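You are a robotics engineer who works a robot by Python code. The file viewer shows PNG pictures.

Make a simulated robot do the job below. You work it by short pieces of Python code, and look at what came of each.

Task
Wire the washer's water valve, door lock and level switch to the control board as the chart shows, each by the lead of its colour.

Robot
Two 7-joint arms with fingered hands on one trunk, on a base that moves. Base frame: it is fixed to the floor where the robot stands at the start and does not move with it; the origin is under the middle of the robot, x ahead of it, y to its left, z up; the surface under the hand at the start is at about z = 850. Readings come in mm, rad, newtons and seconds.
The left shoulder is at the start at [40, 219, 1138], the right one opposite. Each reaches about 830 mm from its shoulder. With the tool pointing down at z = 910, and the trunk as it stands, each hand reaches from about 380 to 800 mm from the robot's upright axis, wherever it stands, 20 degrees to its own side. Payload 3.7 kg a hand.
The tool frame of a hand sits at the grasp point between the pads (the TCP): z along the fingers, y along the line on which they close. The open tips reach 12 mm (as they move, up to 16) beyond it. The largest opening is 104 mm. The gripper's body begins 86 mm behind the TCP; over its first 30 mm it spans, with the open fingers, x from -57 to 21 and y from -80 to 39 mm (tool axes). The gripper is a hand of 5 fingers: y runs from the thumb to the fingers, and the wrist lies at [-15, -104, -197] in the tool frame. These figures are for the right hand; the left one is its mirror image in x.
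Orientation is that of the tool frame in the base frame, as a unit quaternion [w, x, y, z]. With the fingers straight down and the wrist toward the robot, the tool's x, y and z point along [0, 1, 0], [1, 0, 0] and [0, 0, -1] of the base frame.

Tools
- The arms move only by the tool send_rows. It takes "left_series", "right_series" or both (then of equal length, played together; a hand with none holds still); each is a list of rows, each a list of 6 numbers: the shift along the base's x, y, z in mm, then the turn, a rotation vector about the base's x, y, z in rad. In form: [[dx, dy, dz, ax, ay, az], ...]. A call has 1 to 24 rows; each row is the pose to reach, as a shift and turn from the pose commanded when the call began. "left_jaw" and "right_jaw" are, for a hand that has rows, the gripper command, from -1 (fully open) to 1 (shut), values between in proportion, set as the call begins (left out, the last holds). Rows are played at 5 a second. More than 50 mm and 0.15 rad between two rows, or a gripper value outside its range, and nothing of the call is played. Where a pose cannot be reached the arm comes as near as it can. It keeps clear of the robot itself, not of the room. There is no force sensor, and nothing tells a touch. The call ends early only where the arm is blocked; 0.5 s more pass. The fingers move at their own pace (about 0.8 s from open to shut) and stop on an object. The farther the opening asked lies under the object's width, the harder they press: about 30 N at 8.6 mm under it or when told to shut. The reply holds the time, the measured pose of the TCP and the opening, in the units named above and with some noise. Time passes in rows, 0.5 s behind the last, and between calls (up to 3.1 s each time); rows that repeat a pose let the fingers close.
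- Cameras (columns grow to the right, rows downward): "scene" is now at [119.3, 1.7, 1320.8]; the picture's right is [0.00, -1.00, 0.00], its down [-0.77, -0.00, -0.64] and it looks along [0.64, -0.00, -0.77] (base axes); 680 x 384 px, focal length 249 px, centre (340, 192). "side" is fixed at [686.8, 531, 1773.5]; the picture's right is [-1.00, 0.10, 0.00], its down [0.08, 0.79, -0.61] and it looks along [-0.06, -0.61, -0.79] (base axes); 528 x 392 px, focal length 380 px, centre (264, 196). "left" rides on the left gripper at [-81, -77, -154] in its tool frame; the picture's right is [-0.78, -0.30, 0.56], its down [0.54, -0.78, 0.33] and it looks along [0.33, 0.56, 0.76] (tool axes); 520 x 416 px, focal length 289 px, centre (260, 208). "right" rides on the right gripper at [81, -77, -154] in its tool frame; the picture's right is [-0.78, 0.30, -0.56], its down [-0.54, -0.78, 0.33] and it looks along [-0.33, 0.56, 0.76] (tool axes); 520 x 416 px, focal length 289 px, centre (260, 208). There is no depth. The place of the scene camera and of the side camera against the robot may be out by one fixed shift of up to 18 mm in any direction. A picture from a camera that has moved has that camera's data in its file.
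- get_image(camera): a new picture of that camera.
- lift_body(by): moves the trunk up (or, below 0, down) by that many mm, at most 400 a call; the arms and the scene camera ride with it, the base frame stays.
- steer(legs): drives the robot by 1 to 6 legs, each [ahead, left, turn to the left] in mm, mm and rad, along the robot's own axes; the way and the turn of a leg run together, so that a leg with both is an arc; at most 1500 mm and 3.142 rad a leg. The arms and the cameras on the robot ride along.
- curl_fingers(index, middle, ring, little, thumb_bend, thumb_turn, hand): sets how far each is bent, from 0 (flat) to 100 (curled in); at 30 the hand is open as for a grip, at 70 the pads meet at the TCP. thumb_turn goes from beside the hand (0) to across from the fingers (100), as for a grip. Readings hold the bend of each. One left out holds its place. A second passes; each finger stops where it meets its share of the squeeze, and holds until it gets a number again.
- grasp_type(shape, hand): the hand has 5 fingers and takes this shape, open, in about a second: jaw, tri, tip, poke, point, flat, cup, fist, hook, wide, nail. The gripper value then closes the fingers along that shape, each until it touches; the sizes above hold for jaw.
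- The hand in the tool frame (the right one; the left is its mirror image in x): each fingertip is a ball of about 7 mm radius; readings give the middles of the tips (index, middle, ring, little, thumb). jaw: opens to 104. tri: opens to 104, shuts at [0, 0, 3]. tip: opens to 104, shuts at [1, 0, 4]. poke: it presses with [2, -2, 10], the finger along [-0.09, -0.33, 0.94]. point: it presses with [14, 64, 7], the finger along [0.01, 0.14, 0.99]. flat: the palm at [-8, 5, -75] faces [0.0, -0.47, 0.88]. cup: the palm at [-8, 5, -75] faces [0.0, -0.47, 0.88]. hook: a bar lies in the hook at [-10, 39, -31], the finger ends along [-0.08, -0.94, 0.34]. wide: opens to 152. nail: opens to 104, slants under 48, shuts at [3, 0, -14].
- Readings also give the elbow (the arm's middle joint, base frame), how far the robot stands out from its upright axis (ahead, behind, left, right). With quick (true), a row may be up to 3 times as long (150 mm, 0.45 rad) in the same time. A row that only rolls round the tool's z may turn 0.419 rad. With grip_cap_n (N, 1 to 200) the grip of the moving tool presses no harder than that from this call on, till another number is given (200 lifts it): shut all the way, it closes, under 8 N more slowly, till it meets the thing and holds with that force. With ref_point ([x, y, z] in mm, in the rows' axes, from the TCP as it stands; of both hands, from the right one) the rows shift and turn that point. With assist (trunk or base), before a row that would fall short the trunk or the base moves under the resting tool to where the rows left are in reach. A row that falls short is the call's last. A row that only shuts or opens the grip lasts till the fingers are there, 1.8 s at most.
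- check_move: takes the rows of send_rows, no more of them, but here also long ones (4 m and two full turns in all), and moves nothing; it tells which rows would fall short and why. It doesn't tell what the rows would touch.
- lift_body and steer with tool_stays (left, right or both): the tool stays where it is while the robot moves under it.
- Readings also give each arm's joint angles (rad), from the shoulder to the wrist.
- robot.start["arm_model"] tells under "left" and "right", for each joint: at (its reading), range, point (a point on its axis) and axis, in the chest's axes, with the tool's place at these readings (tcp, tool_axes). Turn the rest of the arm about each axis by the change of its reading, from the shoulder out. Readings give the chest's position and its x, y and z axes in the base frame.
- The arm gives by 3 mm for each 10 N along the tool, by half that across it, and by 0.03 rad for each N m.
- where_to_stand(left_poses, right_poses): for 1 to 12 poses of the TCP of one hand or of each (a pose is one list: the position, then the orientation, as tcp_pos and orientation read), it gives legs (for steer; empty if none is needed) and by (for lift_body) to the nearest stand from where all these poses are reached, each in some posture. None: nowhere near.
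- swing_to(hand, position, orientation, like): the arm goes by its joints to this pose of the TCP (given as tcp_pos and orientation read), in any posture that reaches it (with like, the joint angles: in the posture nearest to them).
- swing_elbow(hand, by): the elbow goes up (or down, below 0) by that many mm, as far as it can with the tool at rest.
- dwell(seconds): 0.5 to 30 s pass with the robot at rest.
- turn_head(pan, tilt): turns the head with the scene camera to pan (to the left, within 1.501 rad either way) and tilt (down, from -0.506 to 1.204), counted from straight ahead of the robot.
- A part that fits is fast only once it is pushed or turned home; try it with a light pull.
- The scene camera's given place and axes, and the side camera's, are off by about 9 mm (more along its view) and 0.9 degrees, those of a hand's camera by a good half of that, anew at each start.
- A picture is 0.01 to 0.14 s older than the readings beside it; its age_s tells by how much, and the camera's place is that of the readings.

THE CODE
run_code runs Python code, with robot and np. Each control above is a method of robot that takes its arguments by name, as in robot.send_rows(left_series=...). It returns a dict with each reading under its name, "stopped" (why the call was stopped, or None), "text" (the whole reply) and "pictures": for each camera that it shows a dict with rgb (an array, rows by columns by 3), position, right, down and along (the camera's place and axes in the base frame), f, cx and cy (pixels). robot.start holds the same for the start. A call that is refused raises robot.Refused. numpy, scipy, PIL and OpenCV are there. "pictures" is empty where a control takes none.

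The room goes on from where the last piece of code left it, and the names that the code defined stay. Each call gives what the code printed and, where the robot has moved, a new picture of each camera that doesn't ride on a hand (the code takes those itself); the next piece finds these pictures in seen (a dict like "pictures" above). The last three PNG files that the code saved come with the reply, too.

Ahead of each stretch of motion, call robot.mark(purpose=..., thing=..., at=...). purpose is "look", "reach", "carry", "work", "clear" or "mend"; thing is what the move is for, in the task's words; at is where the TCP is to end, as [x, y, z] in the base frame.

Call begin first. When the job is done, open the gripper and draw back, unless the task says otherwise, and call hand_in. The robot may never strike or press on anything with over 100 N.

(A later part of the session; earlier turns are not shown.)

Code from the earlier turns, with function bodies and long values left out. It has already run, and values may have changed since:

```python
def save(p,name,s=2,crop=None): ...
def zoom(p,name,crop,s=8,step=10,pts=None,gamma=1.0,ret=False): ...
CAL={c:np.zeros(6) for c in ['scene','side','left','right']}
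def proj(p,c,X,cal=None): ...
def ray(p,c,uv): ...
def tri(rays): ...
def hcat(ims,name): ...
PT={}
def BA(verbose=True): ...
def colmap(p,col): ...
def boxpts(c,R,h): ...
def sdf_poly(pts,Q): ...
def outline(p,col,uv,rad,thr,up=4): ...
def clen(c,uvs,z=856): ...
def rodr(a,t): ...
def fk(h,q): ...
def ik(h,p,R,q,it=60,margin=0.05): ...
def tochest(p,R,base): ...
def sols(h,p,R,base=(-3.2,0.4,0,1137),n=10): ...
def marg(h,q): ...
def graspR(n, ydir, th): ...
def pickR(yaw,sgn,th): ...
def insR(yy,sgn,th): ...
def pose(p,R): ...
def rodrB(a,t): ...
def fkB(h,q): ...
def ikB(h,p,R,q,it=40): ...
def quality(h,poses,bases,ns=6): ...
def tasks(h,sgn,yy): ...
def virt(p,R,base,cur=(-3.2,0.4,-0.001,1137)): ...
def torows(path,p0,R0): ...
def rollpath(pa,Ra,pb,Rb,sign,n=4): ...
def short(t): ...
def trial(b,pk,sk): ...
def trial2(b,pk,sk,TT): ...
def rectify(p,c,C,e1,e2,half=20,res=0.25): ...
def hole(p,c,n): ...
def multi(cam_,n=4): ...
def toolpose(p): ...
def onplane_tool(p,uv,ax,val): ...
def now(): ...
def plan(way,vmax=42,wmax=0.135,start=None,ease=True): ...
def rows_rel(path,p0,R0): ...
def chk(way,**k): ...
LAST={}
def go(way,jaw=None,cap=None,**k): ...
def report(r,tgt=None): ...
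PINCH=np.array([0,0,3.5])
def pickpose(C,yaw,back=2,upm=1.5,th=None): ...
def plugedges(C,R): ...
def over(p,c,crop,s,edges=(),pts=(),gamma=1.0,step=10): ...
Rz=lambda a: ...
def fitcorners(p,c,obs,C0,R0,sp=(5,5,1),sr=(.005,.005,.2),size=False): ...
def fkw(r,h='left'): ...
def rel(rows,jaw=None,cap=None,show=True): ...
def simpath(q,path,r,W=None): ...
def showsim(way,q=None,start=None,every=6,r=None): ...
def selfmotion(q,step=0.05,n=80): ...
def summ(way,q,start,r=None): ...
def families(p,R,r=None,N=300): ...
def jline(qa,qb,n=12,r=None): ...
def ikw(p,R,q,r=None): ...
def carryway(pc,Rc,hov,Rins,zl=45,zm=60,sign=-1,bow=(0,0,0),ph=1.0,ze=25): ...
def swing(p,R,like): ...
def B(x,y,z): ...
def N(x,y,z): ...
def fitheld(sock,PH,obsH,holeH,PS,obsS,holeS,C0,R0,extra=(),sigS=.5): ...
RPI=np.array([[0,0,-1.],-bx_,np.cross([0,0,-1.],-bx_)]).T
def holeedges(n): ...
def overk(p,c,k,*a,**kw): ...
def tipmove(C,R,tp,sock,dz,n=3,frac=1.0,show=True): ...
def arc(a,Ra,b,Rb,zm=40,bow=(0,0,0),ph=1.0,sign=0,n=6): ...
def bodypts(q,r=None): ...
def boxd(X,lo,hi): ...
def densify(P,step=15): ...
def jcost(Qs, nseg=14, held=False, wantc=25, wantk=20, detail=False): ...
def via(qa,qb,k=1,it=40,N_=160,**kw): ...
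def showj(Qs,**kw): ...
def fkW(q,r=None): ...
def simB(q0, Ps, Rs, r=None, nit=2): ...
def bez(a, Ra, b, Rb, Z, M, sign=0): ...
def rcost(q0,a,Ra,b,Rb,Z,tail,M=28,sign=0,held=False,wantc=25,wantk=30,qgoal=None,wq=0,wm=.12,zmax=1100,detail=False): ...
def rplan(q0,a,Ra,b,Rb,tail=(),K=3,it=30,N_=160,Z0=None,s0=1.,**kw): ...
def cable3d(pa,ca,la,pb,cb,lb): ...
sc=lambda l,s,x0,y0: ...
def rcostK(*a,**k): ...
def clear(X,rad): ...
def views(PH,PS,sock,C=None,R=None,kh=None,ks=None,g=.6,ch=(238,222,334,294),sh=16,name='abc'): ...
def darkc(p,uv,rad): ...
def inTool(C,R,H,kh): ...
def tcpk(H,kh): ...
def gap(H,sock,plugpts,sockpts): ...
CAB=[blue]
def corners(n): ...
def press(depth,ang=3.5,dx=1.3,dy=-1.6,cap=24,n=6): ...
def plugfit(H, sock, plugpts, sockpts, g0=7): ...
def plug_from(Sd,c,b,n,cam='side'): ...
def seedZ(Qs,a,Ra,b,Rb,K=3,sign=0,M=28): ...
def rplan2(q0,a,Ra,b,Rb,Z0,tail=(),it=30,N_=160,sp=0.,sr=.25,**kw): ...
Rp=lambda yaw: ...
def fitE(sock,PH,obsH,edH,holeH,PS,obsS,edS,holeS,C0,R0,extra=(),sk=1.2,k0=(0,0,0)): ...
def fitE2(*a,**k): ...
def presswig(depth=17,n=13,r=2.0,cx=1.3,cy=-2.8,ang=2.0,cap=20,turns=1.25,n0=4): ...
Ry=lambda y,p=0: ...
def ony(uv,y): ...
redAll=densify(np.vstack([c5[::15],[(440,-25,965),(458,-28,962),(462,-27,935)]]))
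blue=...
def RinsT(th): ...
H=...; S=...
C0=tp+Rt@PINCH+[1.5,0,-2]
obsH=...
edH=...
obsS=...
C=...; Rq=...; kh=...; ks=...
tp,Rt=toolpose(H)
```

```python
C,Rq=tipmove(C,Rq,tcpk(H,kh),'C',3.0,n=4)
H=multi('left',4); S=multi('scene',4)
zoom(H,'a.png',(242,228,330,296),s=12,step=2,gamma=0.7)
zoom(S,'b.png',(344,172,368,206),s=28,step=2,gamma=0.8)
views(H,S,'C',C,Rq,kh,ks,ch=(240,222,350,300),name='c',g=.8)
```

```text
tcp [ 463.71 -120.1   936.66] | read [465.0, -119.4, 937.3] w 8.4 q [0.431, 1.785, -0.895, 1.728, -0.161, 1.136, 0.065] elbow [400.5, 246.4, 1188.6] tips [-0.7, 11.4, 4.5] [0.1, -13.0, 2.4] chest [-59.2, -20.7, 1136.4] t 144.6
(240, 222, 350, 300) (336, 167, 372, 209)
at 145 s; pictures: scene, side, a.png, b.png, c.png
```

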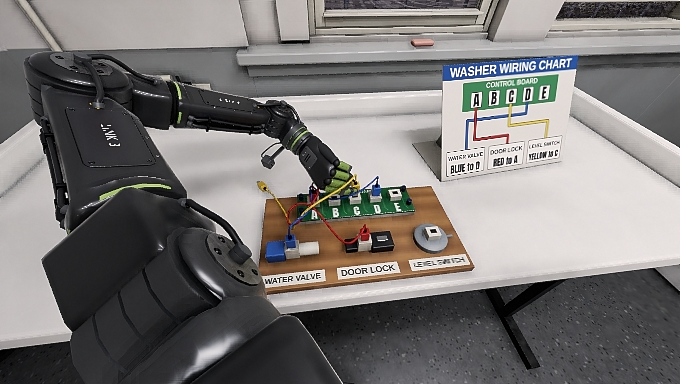

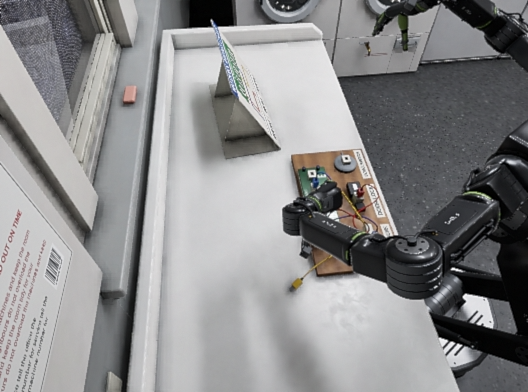

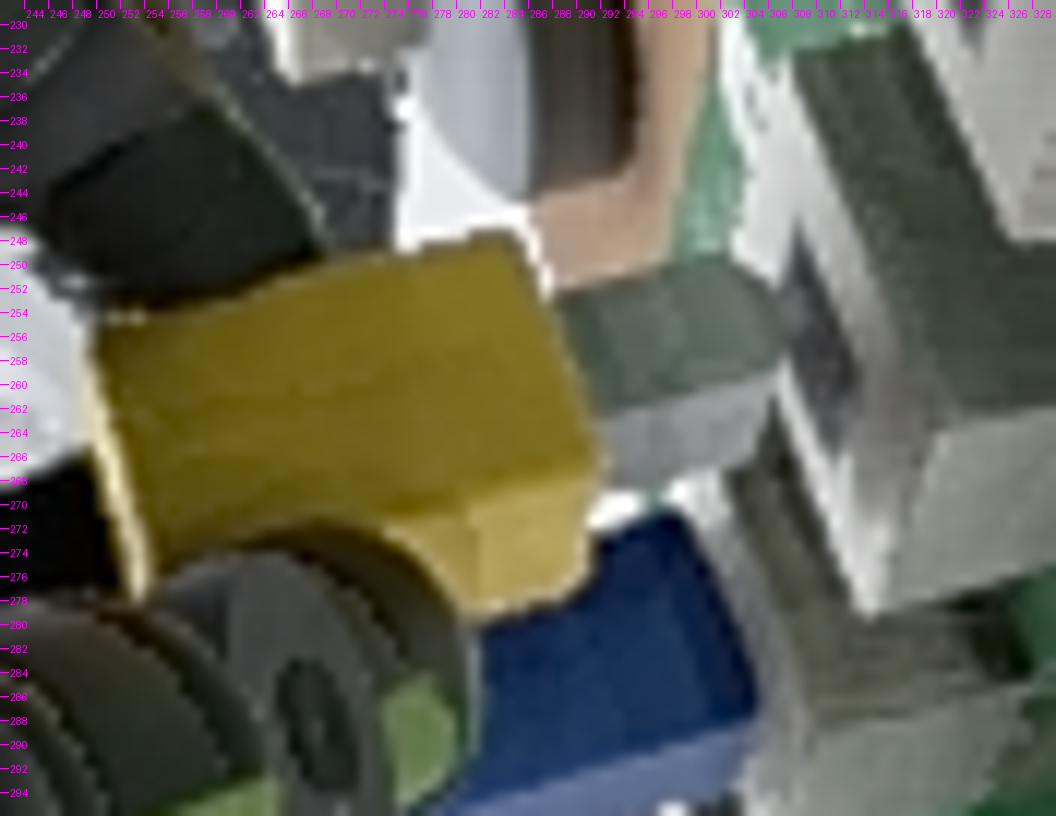

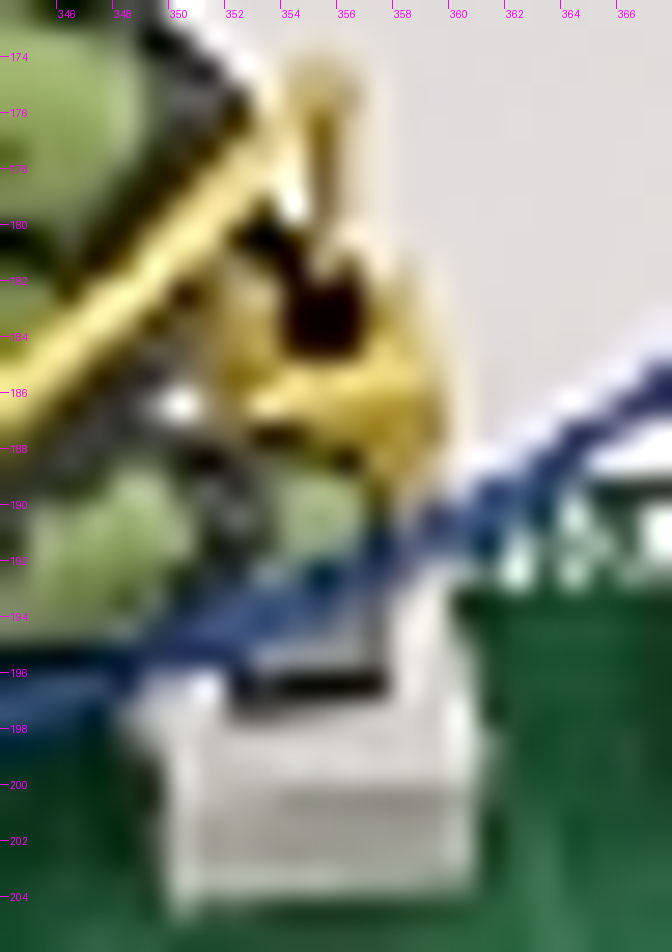

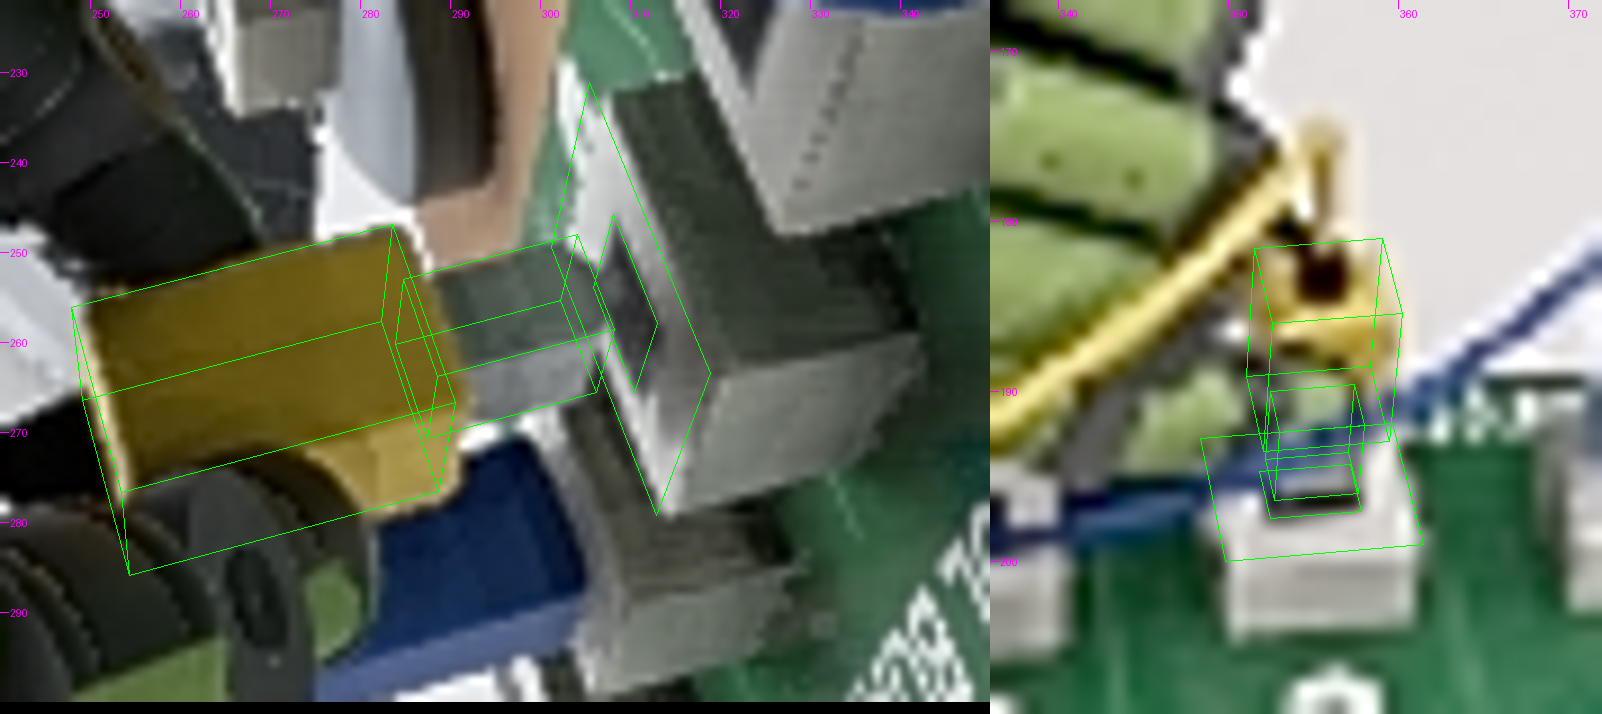

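```python
rel([[0.2,-0.2,-2.5],[0.3,-0.3,-5.5],[0.3,-0.4,-8.5],[0.3,-0.5,-10]])
H=multi('left',3)
zoom(H,'a.png',(242,228,330,296),s=12,step=5,gamma=0.7)
```

```text
tcp [ 464.54 -119.93  928.29] | read [465.7, -119.1, 929.3] w 8.4 q [0.424, 1.77, -0.904, 1.719, -0.162, 1.131, 0.047] elbow [402.1, 247.3, 1187.3] tips [-0.7, 11.4, 4.5] [2.1, -12.7, 2.8] chest [-59.9, -20.4, 1136.4] t 145.8
at 146 s; pictures: scene, side, a.png
```

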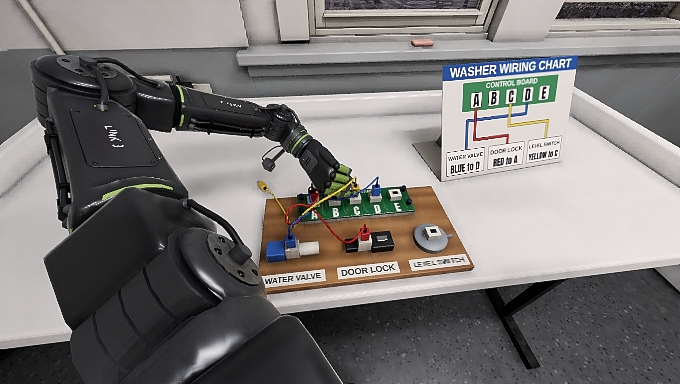

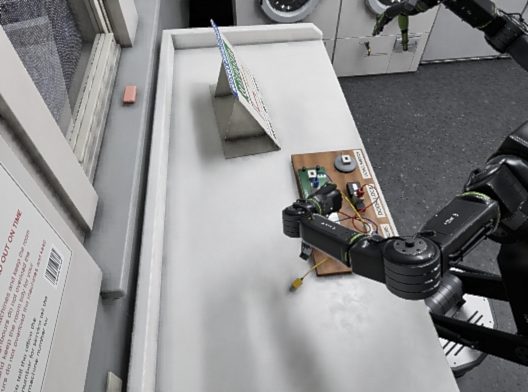

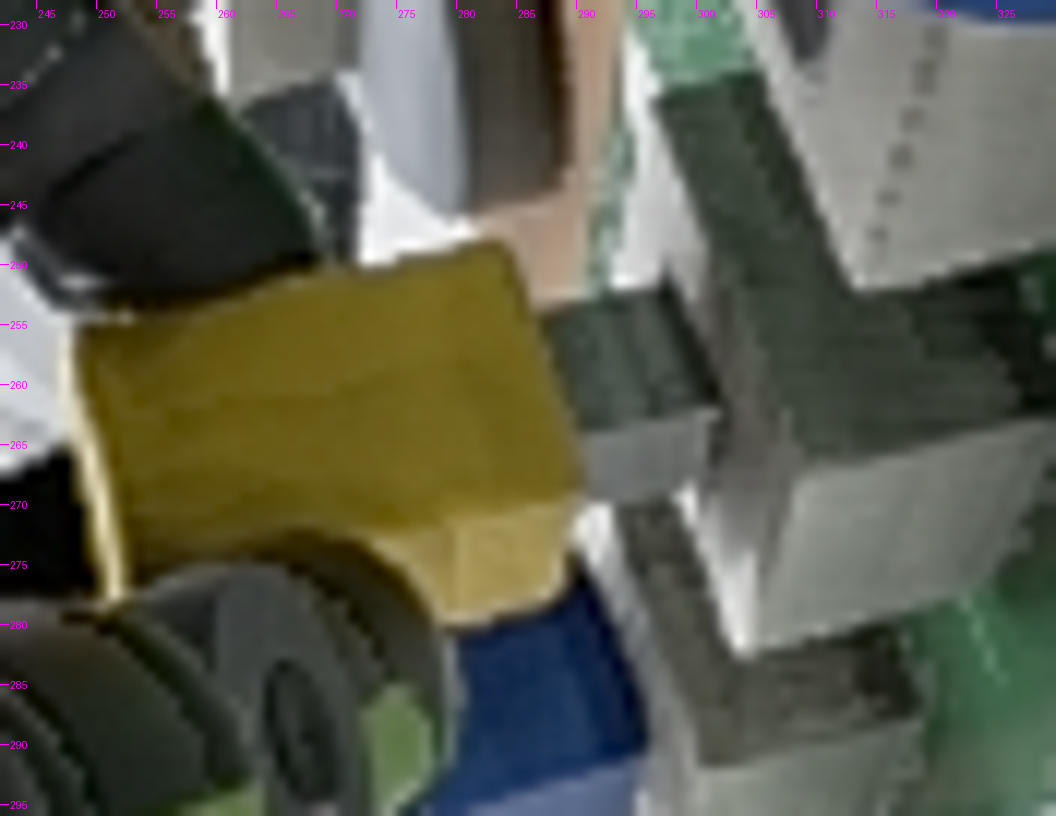

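```python
gap(H,'C',[(B(1,1,1),(284.5,247.5)),(B(1,-1,1),(291,268.7))],[((-1,1),(296.5,236)),((1,1),(308.3,266.7))])
robot.mark(purpose='work',thing='yellow lead plug into control board socket C',at=[465.,-121.,917.])
presswig(depth=18)
H=multi('left',3); S=multi('scene',3)
zoom(H,'a.png',(236,228,324,296),s=12,step=5,gamma=0.7)
zoom(S,'b.png',(290,160,400,230),s=9,step=10,gamma=0.8)
```

```text
C gap 9.65 [-2.93 -2.33  0.31  9.65  0.1   0.04] [-0.61  1.91  0.54 -1.93 -1.08 -2.13  0.96  2.04 -0.72 -0.32 -1.09  0.25  0.09]
tcp [ 465.08 -120.35  918.07] | read [465.2, -119.6, 919.5] w 8.1 q [0.41, 1.719, -0.906, 1.667, -0.157, 1.164, 0.049] elbow [405.1, 240.7, 1170.8] tips [-0.9, 12.9, 3.5] [3.6, -10.7, 1.9] chest [-61.6, -18.8, 1136.6] t 148.6
at 149 s; pictures: scene, side, a.png, b.png
```

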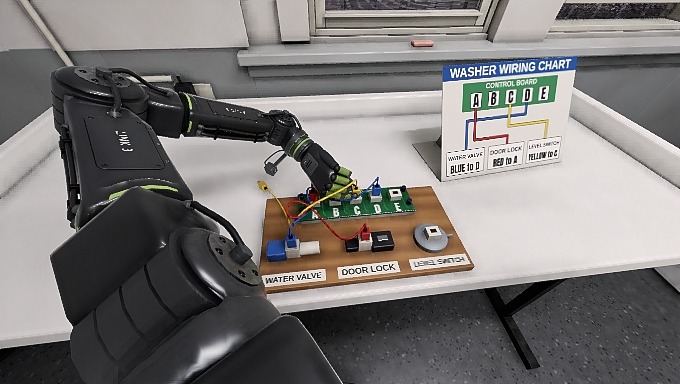

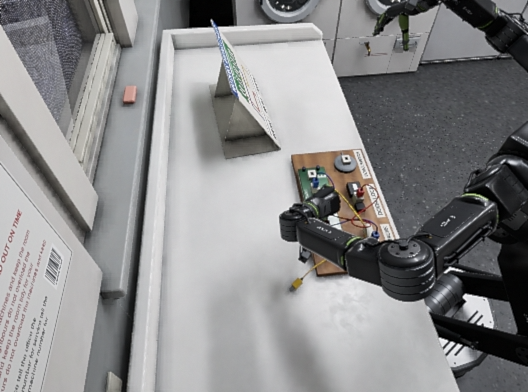

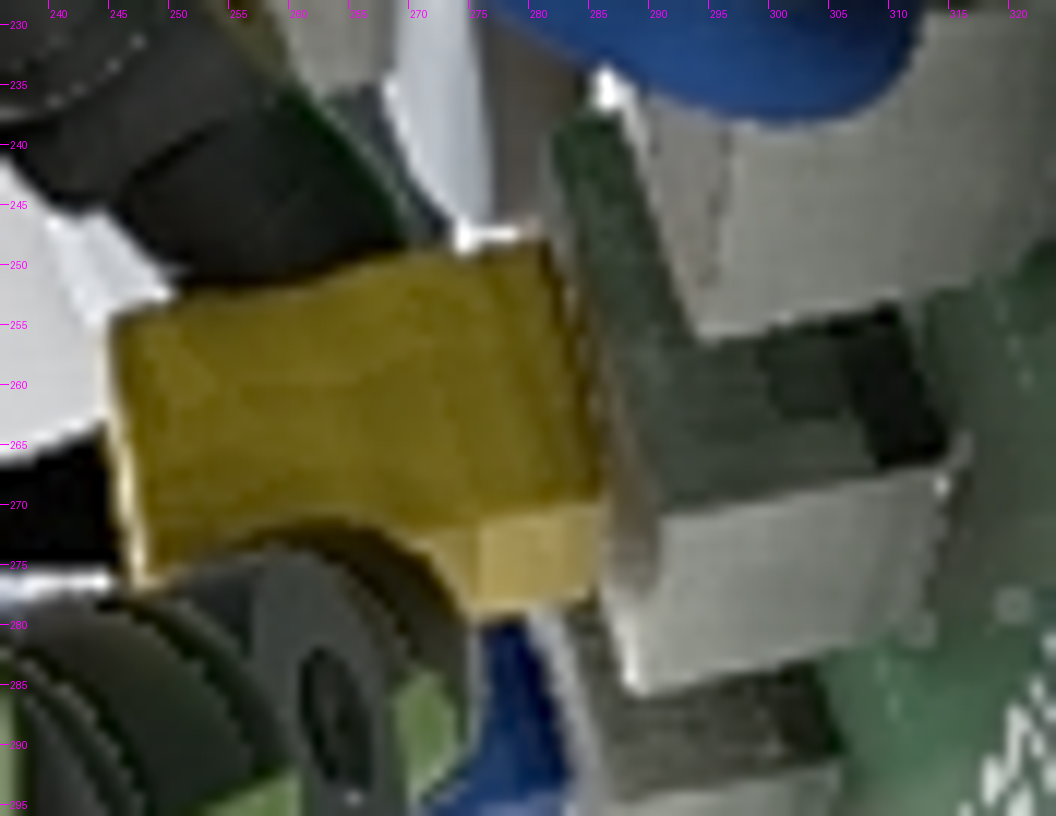

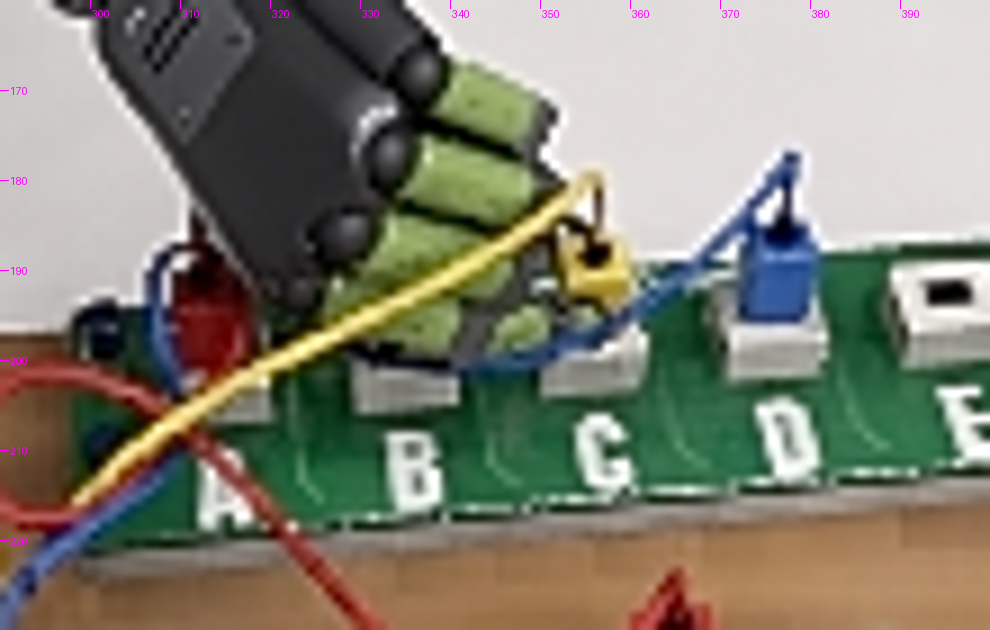

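```python
zoom(H,'a.png',(270,232,302,290),s=18,step=2,gamma=0.7)
gap(H,'C',[(B(1,1,1),(281.6,247.5)),(B(1,-1,1),(286.6,269.6))],[((-1,1),(281.8,239.3)),((1,1),(291.2,270.7))])
```

```text
C gap 1.35 [-2.26 -2.25  0.38  1.35  0.15  0.05] [-1.16  2.62  1.06 -2.67 -0.85 -2.42  0.79  2.38 -0.38 -0.28 -1.06  0.37  0.11]
at 149 s; pictures: a.png
```

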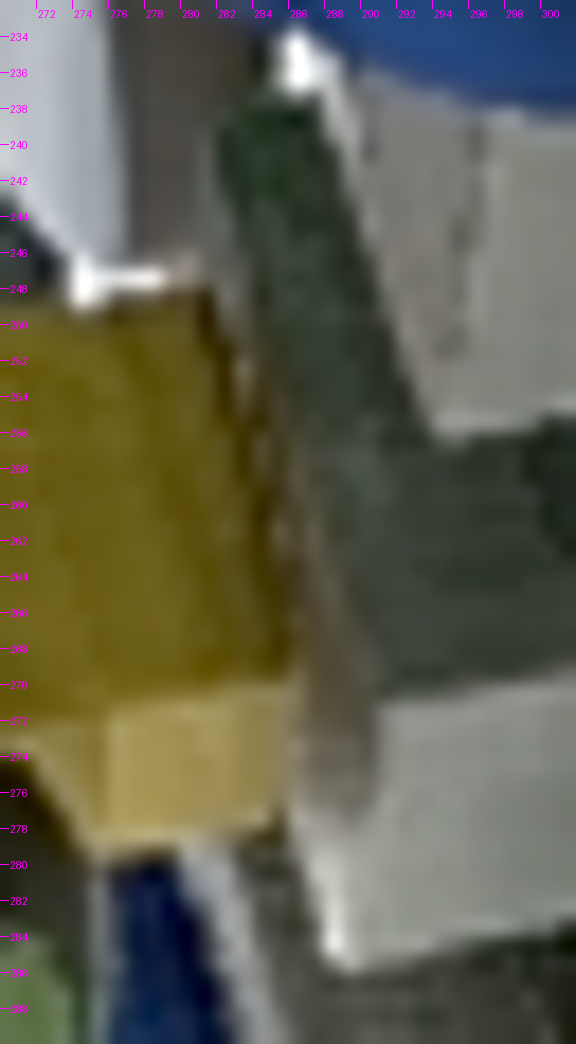

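```python
rel([[1.2,0.8,-1,0,0.02,0],[0,1.6,-1.8],[-1.2,0.4,-2,0,-0.02,0],[0,0,-2]],jaw=1,cap=20)
Hp=multi('left',3)
rel([[-0.4,1.0,4,0,-0.01,0],[-0.8,2.0,8.5,0,-0.02,0],[-1,2.6,12,0,-0.026,0],[-1,2.8,14.5,0,-0.026,0],[-1,2.8,14.5,0,-0.026,0]],jaw=1,cap=10)
H=multi('left',3); S=multi('scene',4); Sd=multi('side',4)
a=zoom(Hp,'a.png',(268,232,300,290),s=18,step=2,gamma=0.7)
b=zoom(H,'b.png',(272,232,304,290),s=18,step=2,gamma=0.7)
zoom(Sd,'c.png',(282,264,322,298),s=24,step=2,gamma=0.9)
```

```text
tcp [ 464.46 -119.71  916.33] | read [466.1, -119.7, 916.6] w 8.1 q [0.408, 1.721, -0.908, 1.669, -0.159, 1.159, 0.037] elbow [407.0, 241.5, 1172.8] tips [-0.9, 12.9, 3.5] [4.8, -10.7, 2.4] chest [-61.6, -19.0, 1136.6] t 149.6
tcp [ 465.61 -120.11  920.16] | read [466.7, -119.7, 920.3] w 6.5 q [0.412, 1.749, -0.908, 1.698, -0.162, 1.138, 0.038] elbow [406.0, 245.2, 1178.3] tips [-0.7, 13.4, 5.5] [1.5, -12.7, 2.8] chest [-59.1, -19.5, 1137.2] t 150.8
at 151 s; pictures: scene, side, a.png, b.png, c.png
```

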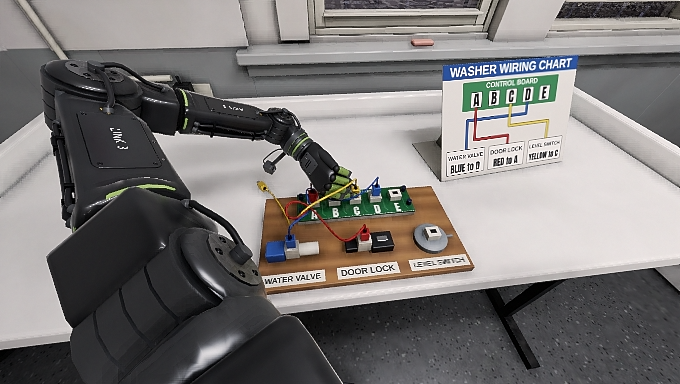

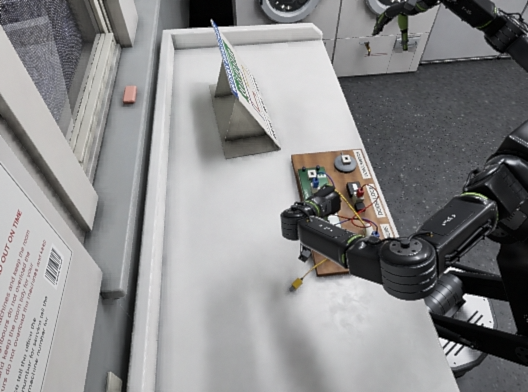

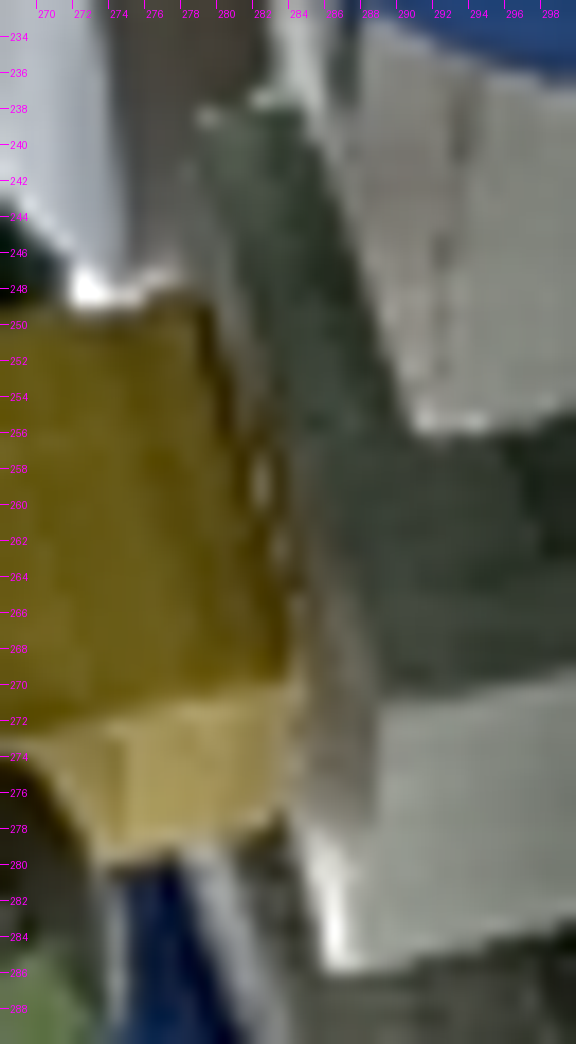

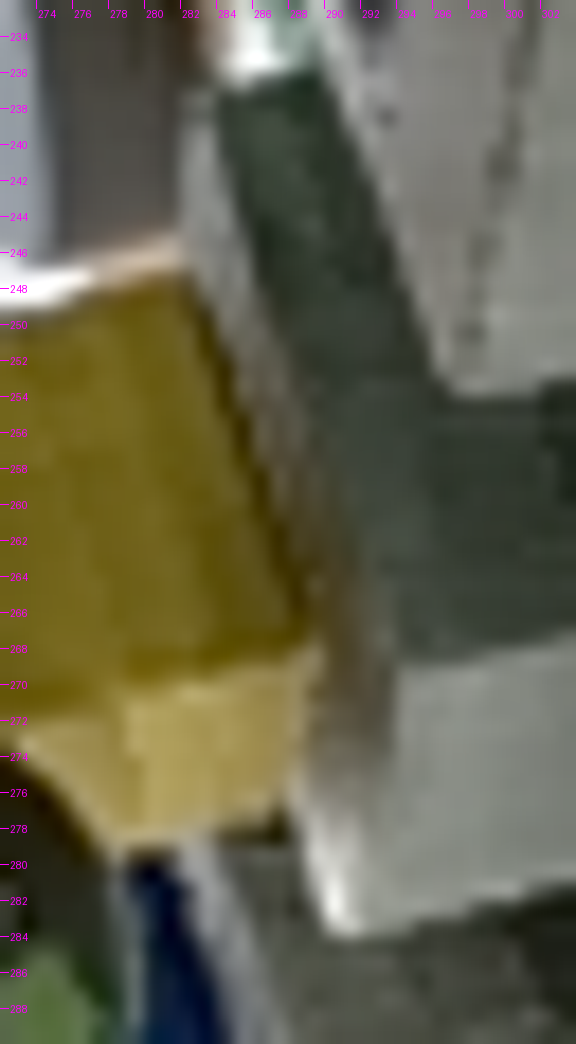

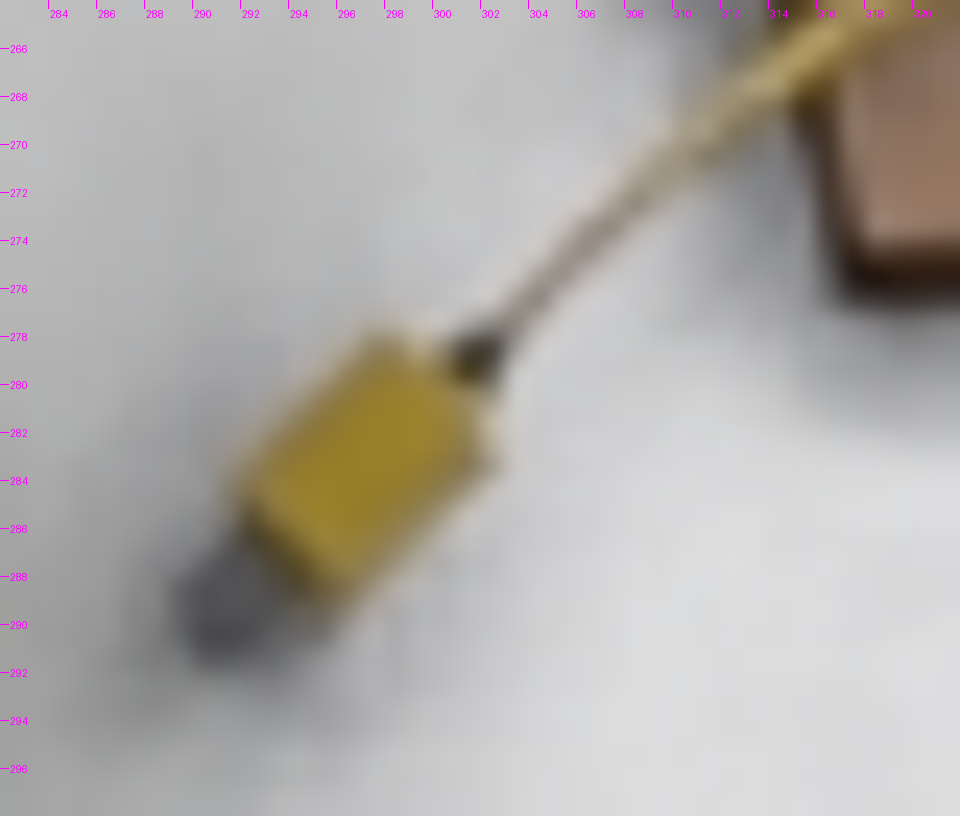

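```python
zoom(S,'a.png',(252,174,280,200),s=32,step=2,gamma=0.9)
zoom(S,'b.png',(240,130,440,280),s=5,step=10,gamma=0.8)
```

```text
at 151 s; pictures: a.png, b.png
```

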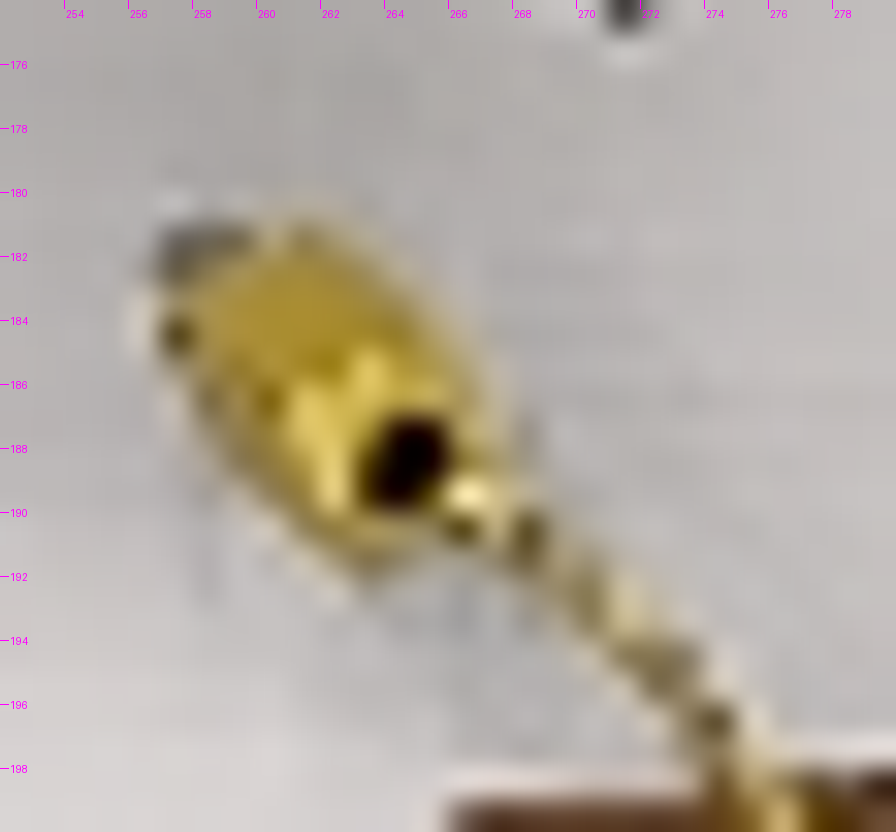

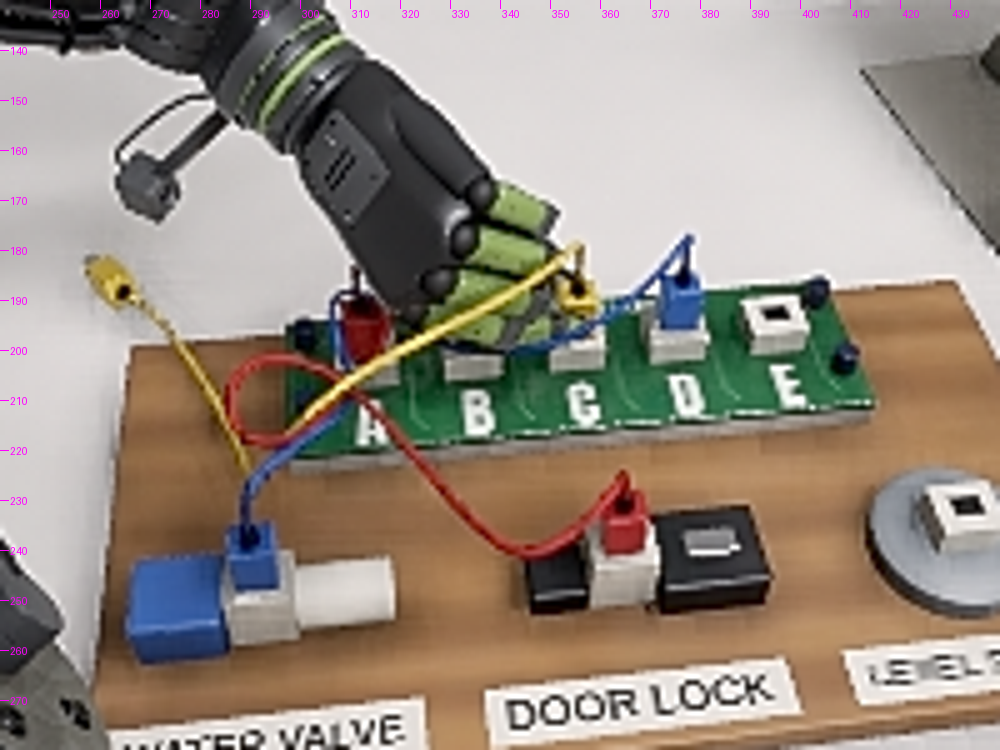

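```python
P3={}
for nm,a,b in [('boot',(264.7,188.4),(301.9,278.9)),('c',(261.9,186.1),(297.2,283.4)),('nose',(258.4,183),(290.8,289.5))]:
    P3[nm]=tri([ray(S,'scene',a),ray(Sd,'side',b)]); print(nm,P3[nm])
d=P3['nose']-P3['boot']; yY1=np.arctan2(d[1],d[0]); pY1=-np.arcsin(d[2]/np.linalg.norm(d)); print(np.degrees([yY1,pY1]),np.linalg.norm(d))
Y1=P3['c']; RY1=Ry(yY1,pY1)
hcat([overk(Sd,'side',CAL['side'],(282,270,312,298),24,plugedges(Y1,RY1),gamma=.9),overk(S,'scene',CAL['scene'],(252,174,280,200),24,plugedges(Y1,RY1),gamma=.9)],'a.png')
def pickpose3(C,Rp,th,back=2,upm=1.5):
    R=Rp@pickR(0,1,th); return C+Rp@np.array([-back,0,upm])-R@PINCH,R
TY=np.radians(41)
pP,RP=pickpose3(Y1,RY1,TY); hov=pP+[0,0,48]; tail=[(pP+[0,0,24],RP),(pP,RP)]
for k in [(55.6,25,-43.5),(38.4,30,-30),(19.5,30,-21)]: print((pP+RP@np.array(k)).round(0))
pc,Rc=now(); q=np.array(LAST['left_joint angles'])
ret=[(pc+np.array(d_),Rc) for d_ in ([0,4,1],[1,15,8],[6,25,22],[16,33,44])]
ql=simpath(q,ret,LAST)[-1][0]
yelC=densify([(464,-128,935),(458,-126,962),(430,-95,972),(395,-30,965),(375,10,945),(385,25,905),(440,45,880),(505,72,876),(545,102,868)])
CAB[:]=[blue,redAll,yelC]
qh,ok=ikw(hov,RP,np.array([-0.6,2.1,-0.2,1.8,-1.3,1.4,0.5])); print(qh,ok)
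Z0=seedZ([ql,qh],ret[-1][0],Rc,hov,RP); Z1=Z0.copy(); Z1[:,:3]=[[12,0,45],[0,0,15],[0,0,0]]
way,qe,Z=rplan2(ql,ret[-1][0],Rc,hov,RP,Z1,tail=tail,it=35,sp=6,qgoal=qh,wq=40)
full=ret+way
print(summ(full,q,(pc,Rc)))
```

```text
boot [546.45 100.32 867.89]
c [559.98 109.88 864.11]
nose [578.36 122.59 859.13]
[34.91 12.68] 39.888607427914756
[486.  89. 881.]
[501. 105. 877.]
[518. 117. 878.]
[-0.45  2.2  -0.3   1.83 -1.35  1.48  0.42] True
{'cost': 473.34, 'L': 235.14, 'rot': 101.27, 'clear': 34.74, 'arm': 51.96, 'cable': 16.47, 'm': 0.35, 'mend': 0.41, 'err': 0.0}
   [494. -71. 978.] [ 0.4   1.89 -0.81  1.61 -0.21  1.35  0.15] clr 63 cab 27 elb [ 389.  253. 1221.]
   [509. -47. 988.] [ 0.33  1.92 -0.67  1.56 -0.36  1.45  0.24] clr 72 cab 31 elb [ 388.  248. 1234.]
   [522. -18. 986.] [ 0.25  1.96 -0.57  1.55 -0.51  1.51  0.26] clr 67 cab 36 elb [ 387.  240. 1249.]
   [532.  11. 974.] [ 0.15  2.01 -0.51  1.57 -0.68  1.53  0.25] clr 54 cab 52 elb [ 387.  229. 1264.]
   [541.  41. 957.] [ 0.02  2.06 -0.44  1.62 -0.86  1.53  0.25] clr 41 cab 60 elb [ 390.  211. 1278.]
   [548.  70. 940.] [-0.17  2.12 -0.37  1.7  -1.05  1.51  0.28] clr 39 cab 49 elb [ 398.  181. 1291.]
   [556. 100. 922.] [-0.39  2.2  -0.31  1.8  -1.27  1.47  0.38] clr 37 cab 40 elb [ 409.  138. 1297.]
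   [557. 108. 917.] [-0.45  2.22 -0.31  1.83 -1.33  1.46  0.42] clr 35 cab 37 elb [ 413.  126. 1297.]
   end [-0.63  2.16 -0.22  1.79 -1.39  1.39  0.48]
('ok', 'minm 0.35 endm 0.35 dq 0.06', 'minelb 1191', 'q', array([-0.45,  2.21, -0.3 ,  1.83, -1.34,  1.46,  0.42]), 'elb', array([ 413.,  128., 1296.]))
at 151 s; pictures: a.png
```

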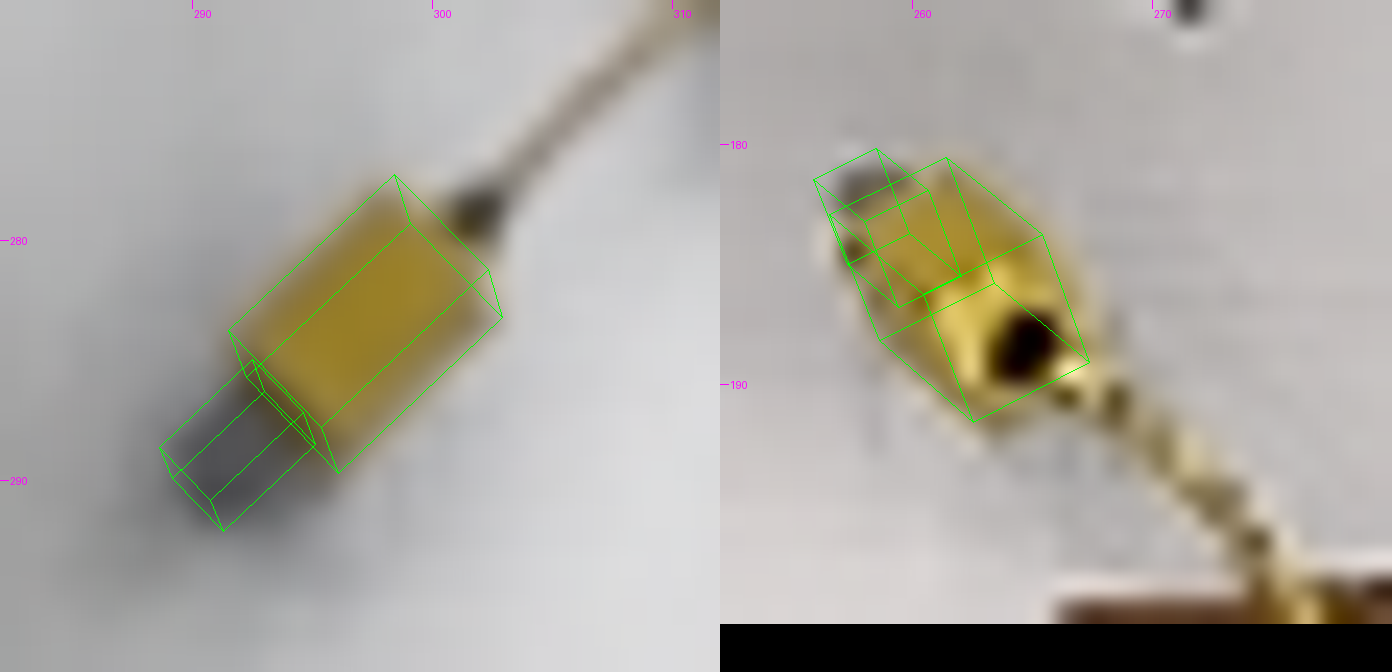

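```python
st,pth=plan(way,start=ret[-1],wmax=.135)
path=[(pc+[0,0,-1.5],Rc)]+ret+pth; print(len(path))
rows=rows_rel(path,pc,Rc)
ck=robot.check_move(left_series=rows); print(ck['text'][:200])
if 'every row' in ck['text']:
    robot.mark(purpose='clear',thing='yellow lead plug in socket C',at=list(map(float,ret[-1][0])))
    r=robot.send_rows(left_series=rows[:5],left_jaw=0.42,grip_cap_n=10); LAST.update(r); report(r); print(r['stopped'])
    S=multi('scene',2); H=multi('left',2)
    zoom(S,'b.png',(240,130,440,280),s=5,step=10,gamma=0.8); save(H,'a.png',2)
```

```text
20
every row is in reach
left fingertips at the last pose, as now bent (base frame): [[552.0, 120.0, 914.0], [531.0, 86.0, 967.0], [517.0, 75.0, 964.0], [506.0, 67.0, 963.0], [565.0, 97.0, 915.0]]
tcp [481.7  -85.68 965.29] | read [482.8, -84.8, 966.6] w 30.4 q [0.442, 1.873, -0.925, 1.662, -0.082, 1.278, 0.021] elbow [390.0, 253.6, 1212.6] tips [0.0, 22.4, 3.5] [0.6, -22.5, 3.4] chest [-59.3, -19.2, 1137.3] t 152.3
None
at 152 s; pictures: scene, side, b.png, a.png
```

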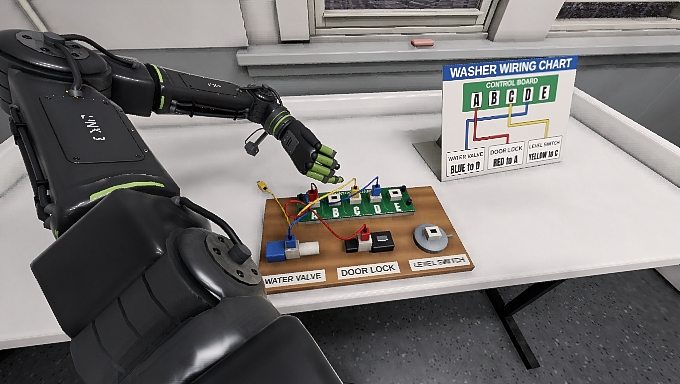

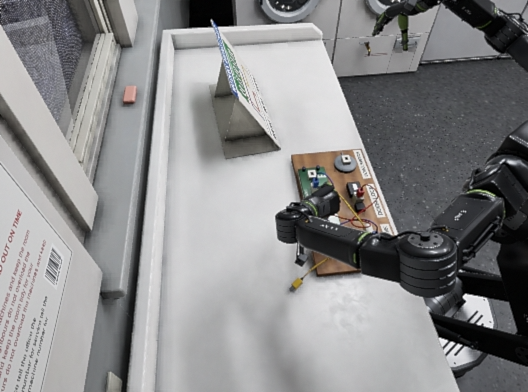

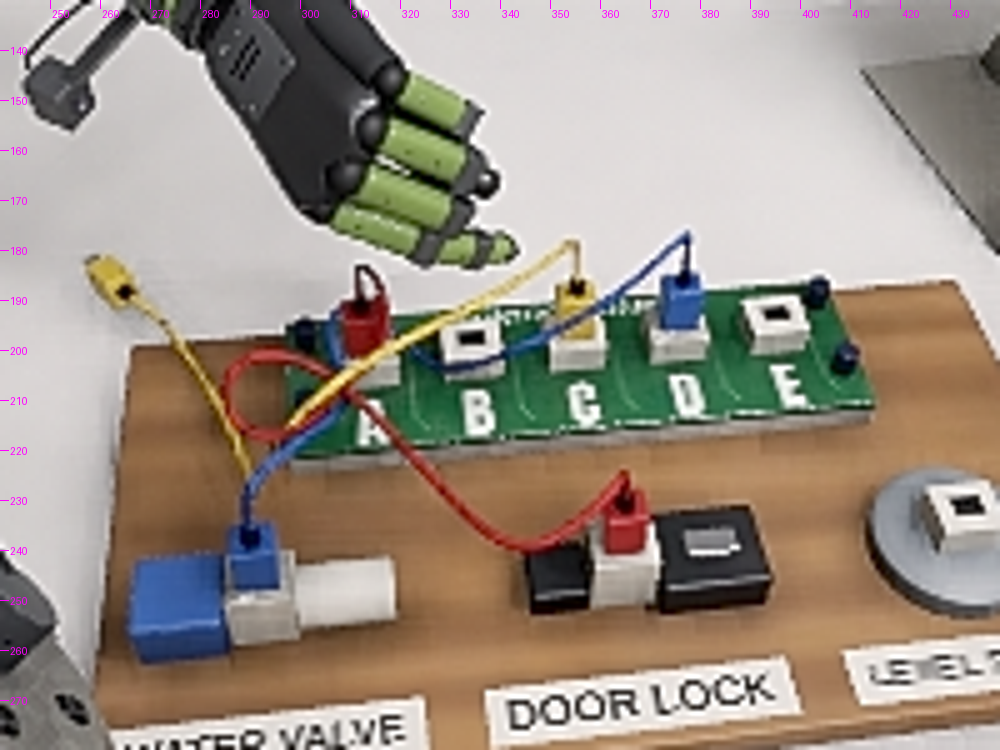

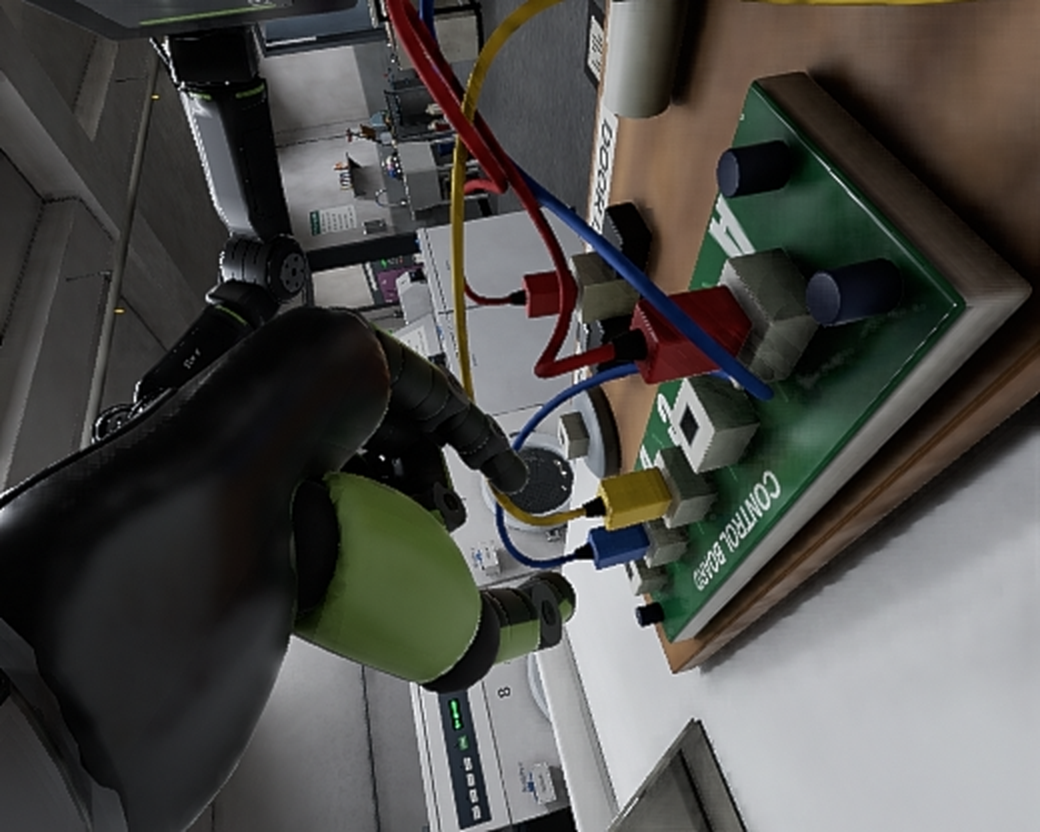

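```python
robot.mark(purpose='reach',thing='second plug of the yellow lead',at=list(map(float,pP)))
r=robot.send_rows(left_series=rows_rel(pth,*ret[-1])); LAST.update(r); report(r,pth[-1]); print(r['stopped'])
H=multi('left',4); S=multi('scene',4); Sd=multi('side',4)
E=plugedges(Y1,RY1)
u=proj(H,'left',Y1); print(u)
cr=(int(u[0])-45,int(u[1])-35,int(u[0])+45,int(u[1])+35); print(cr)
zoom(H,'a.png',cr,s=12,step=5,gamma=0.7)
hcat([overk(H,'left',CAL['left'],cr,10,E,gamma=.7)],'b.png')
zoom(Sd,'c.png',(260,160,400,310),s=7,step=10,gamma=0.8)
```

```text
tcp [557.45 109.45 917.82] err [0.17 1.44 0.73] rot [-0.3   0.19 -0.69] | read [556.8, 108.8, 918.9] w 30.4 q [-0.422, 2.231, -0.335, 1.854, -1.333, 1.44, 0.405] elbow [411.1, 126.9, 1304.4] tips [0.0, 22.4, 3.5] [0.6, -22.5, 3.4] chest [-59.2, -19.9, 1137.3] t 155.8
None
[272.31 287.58]
(227, 252, 317, 322)
at 156 s; pictures: scene, side, a.png, b.png, c.png
```

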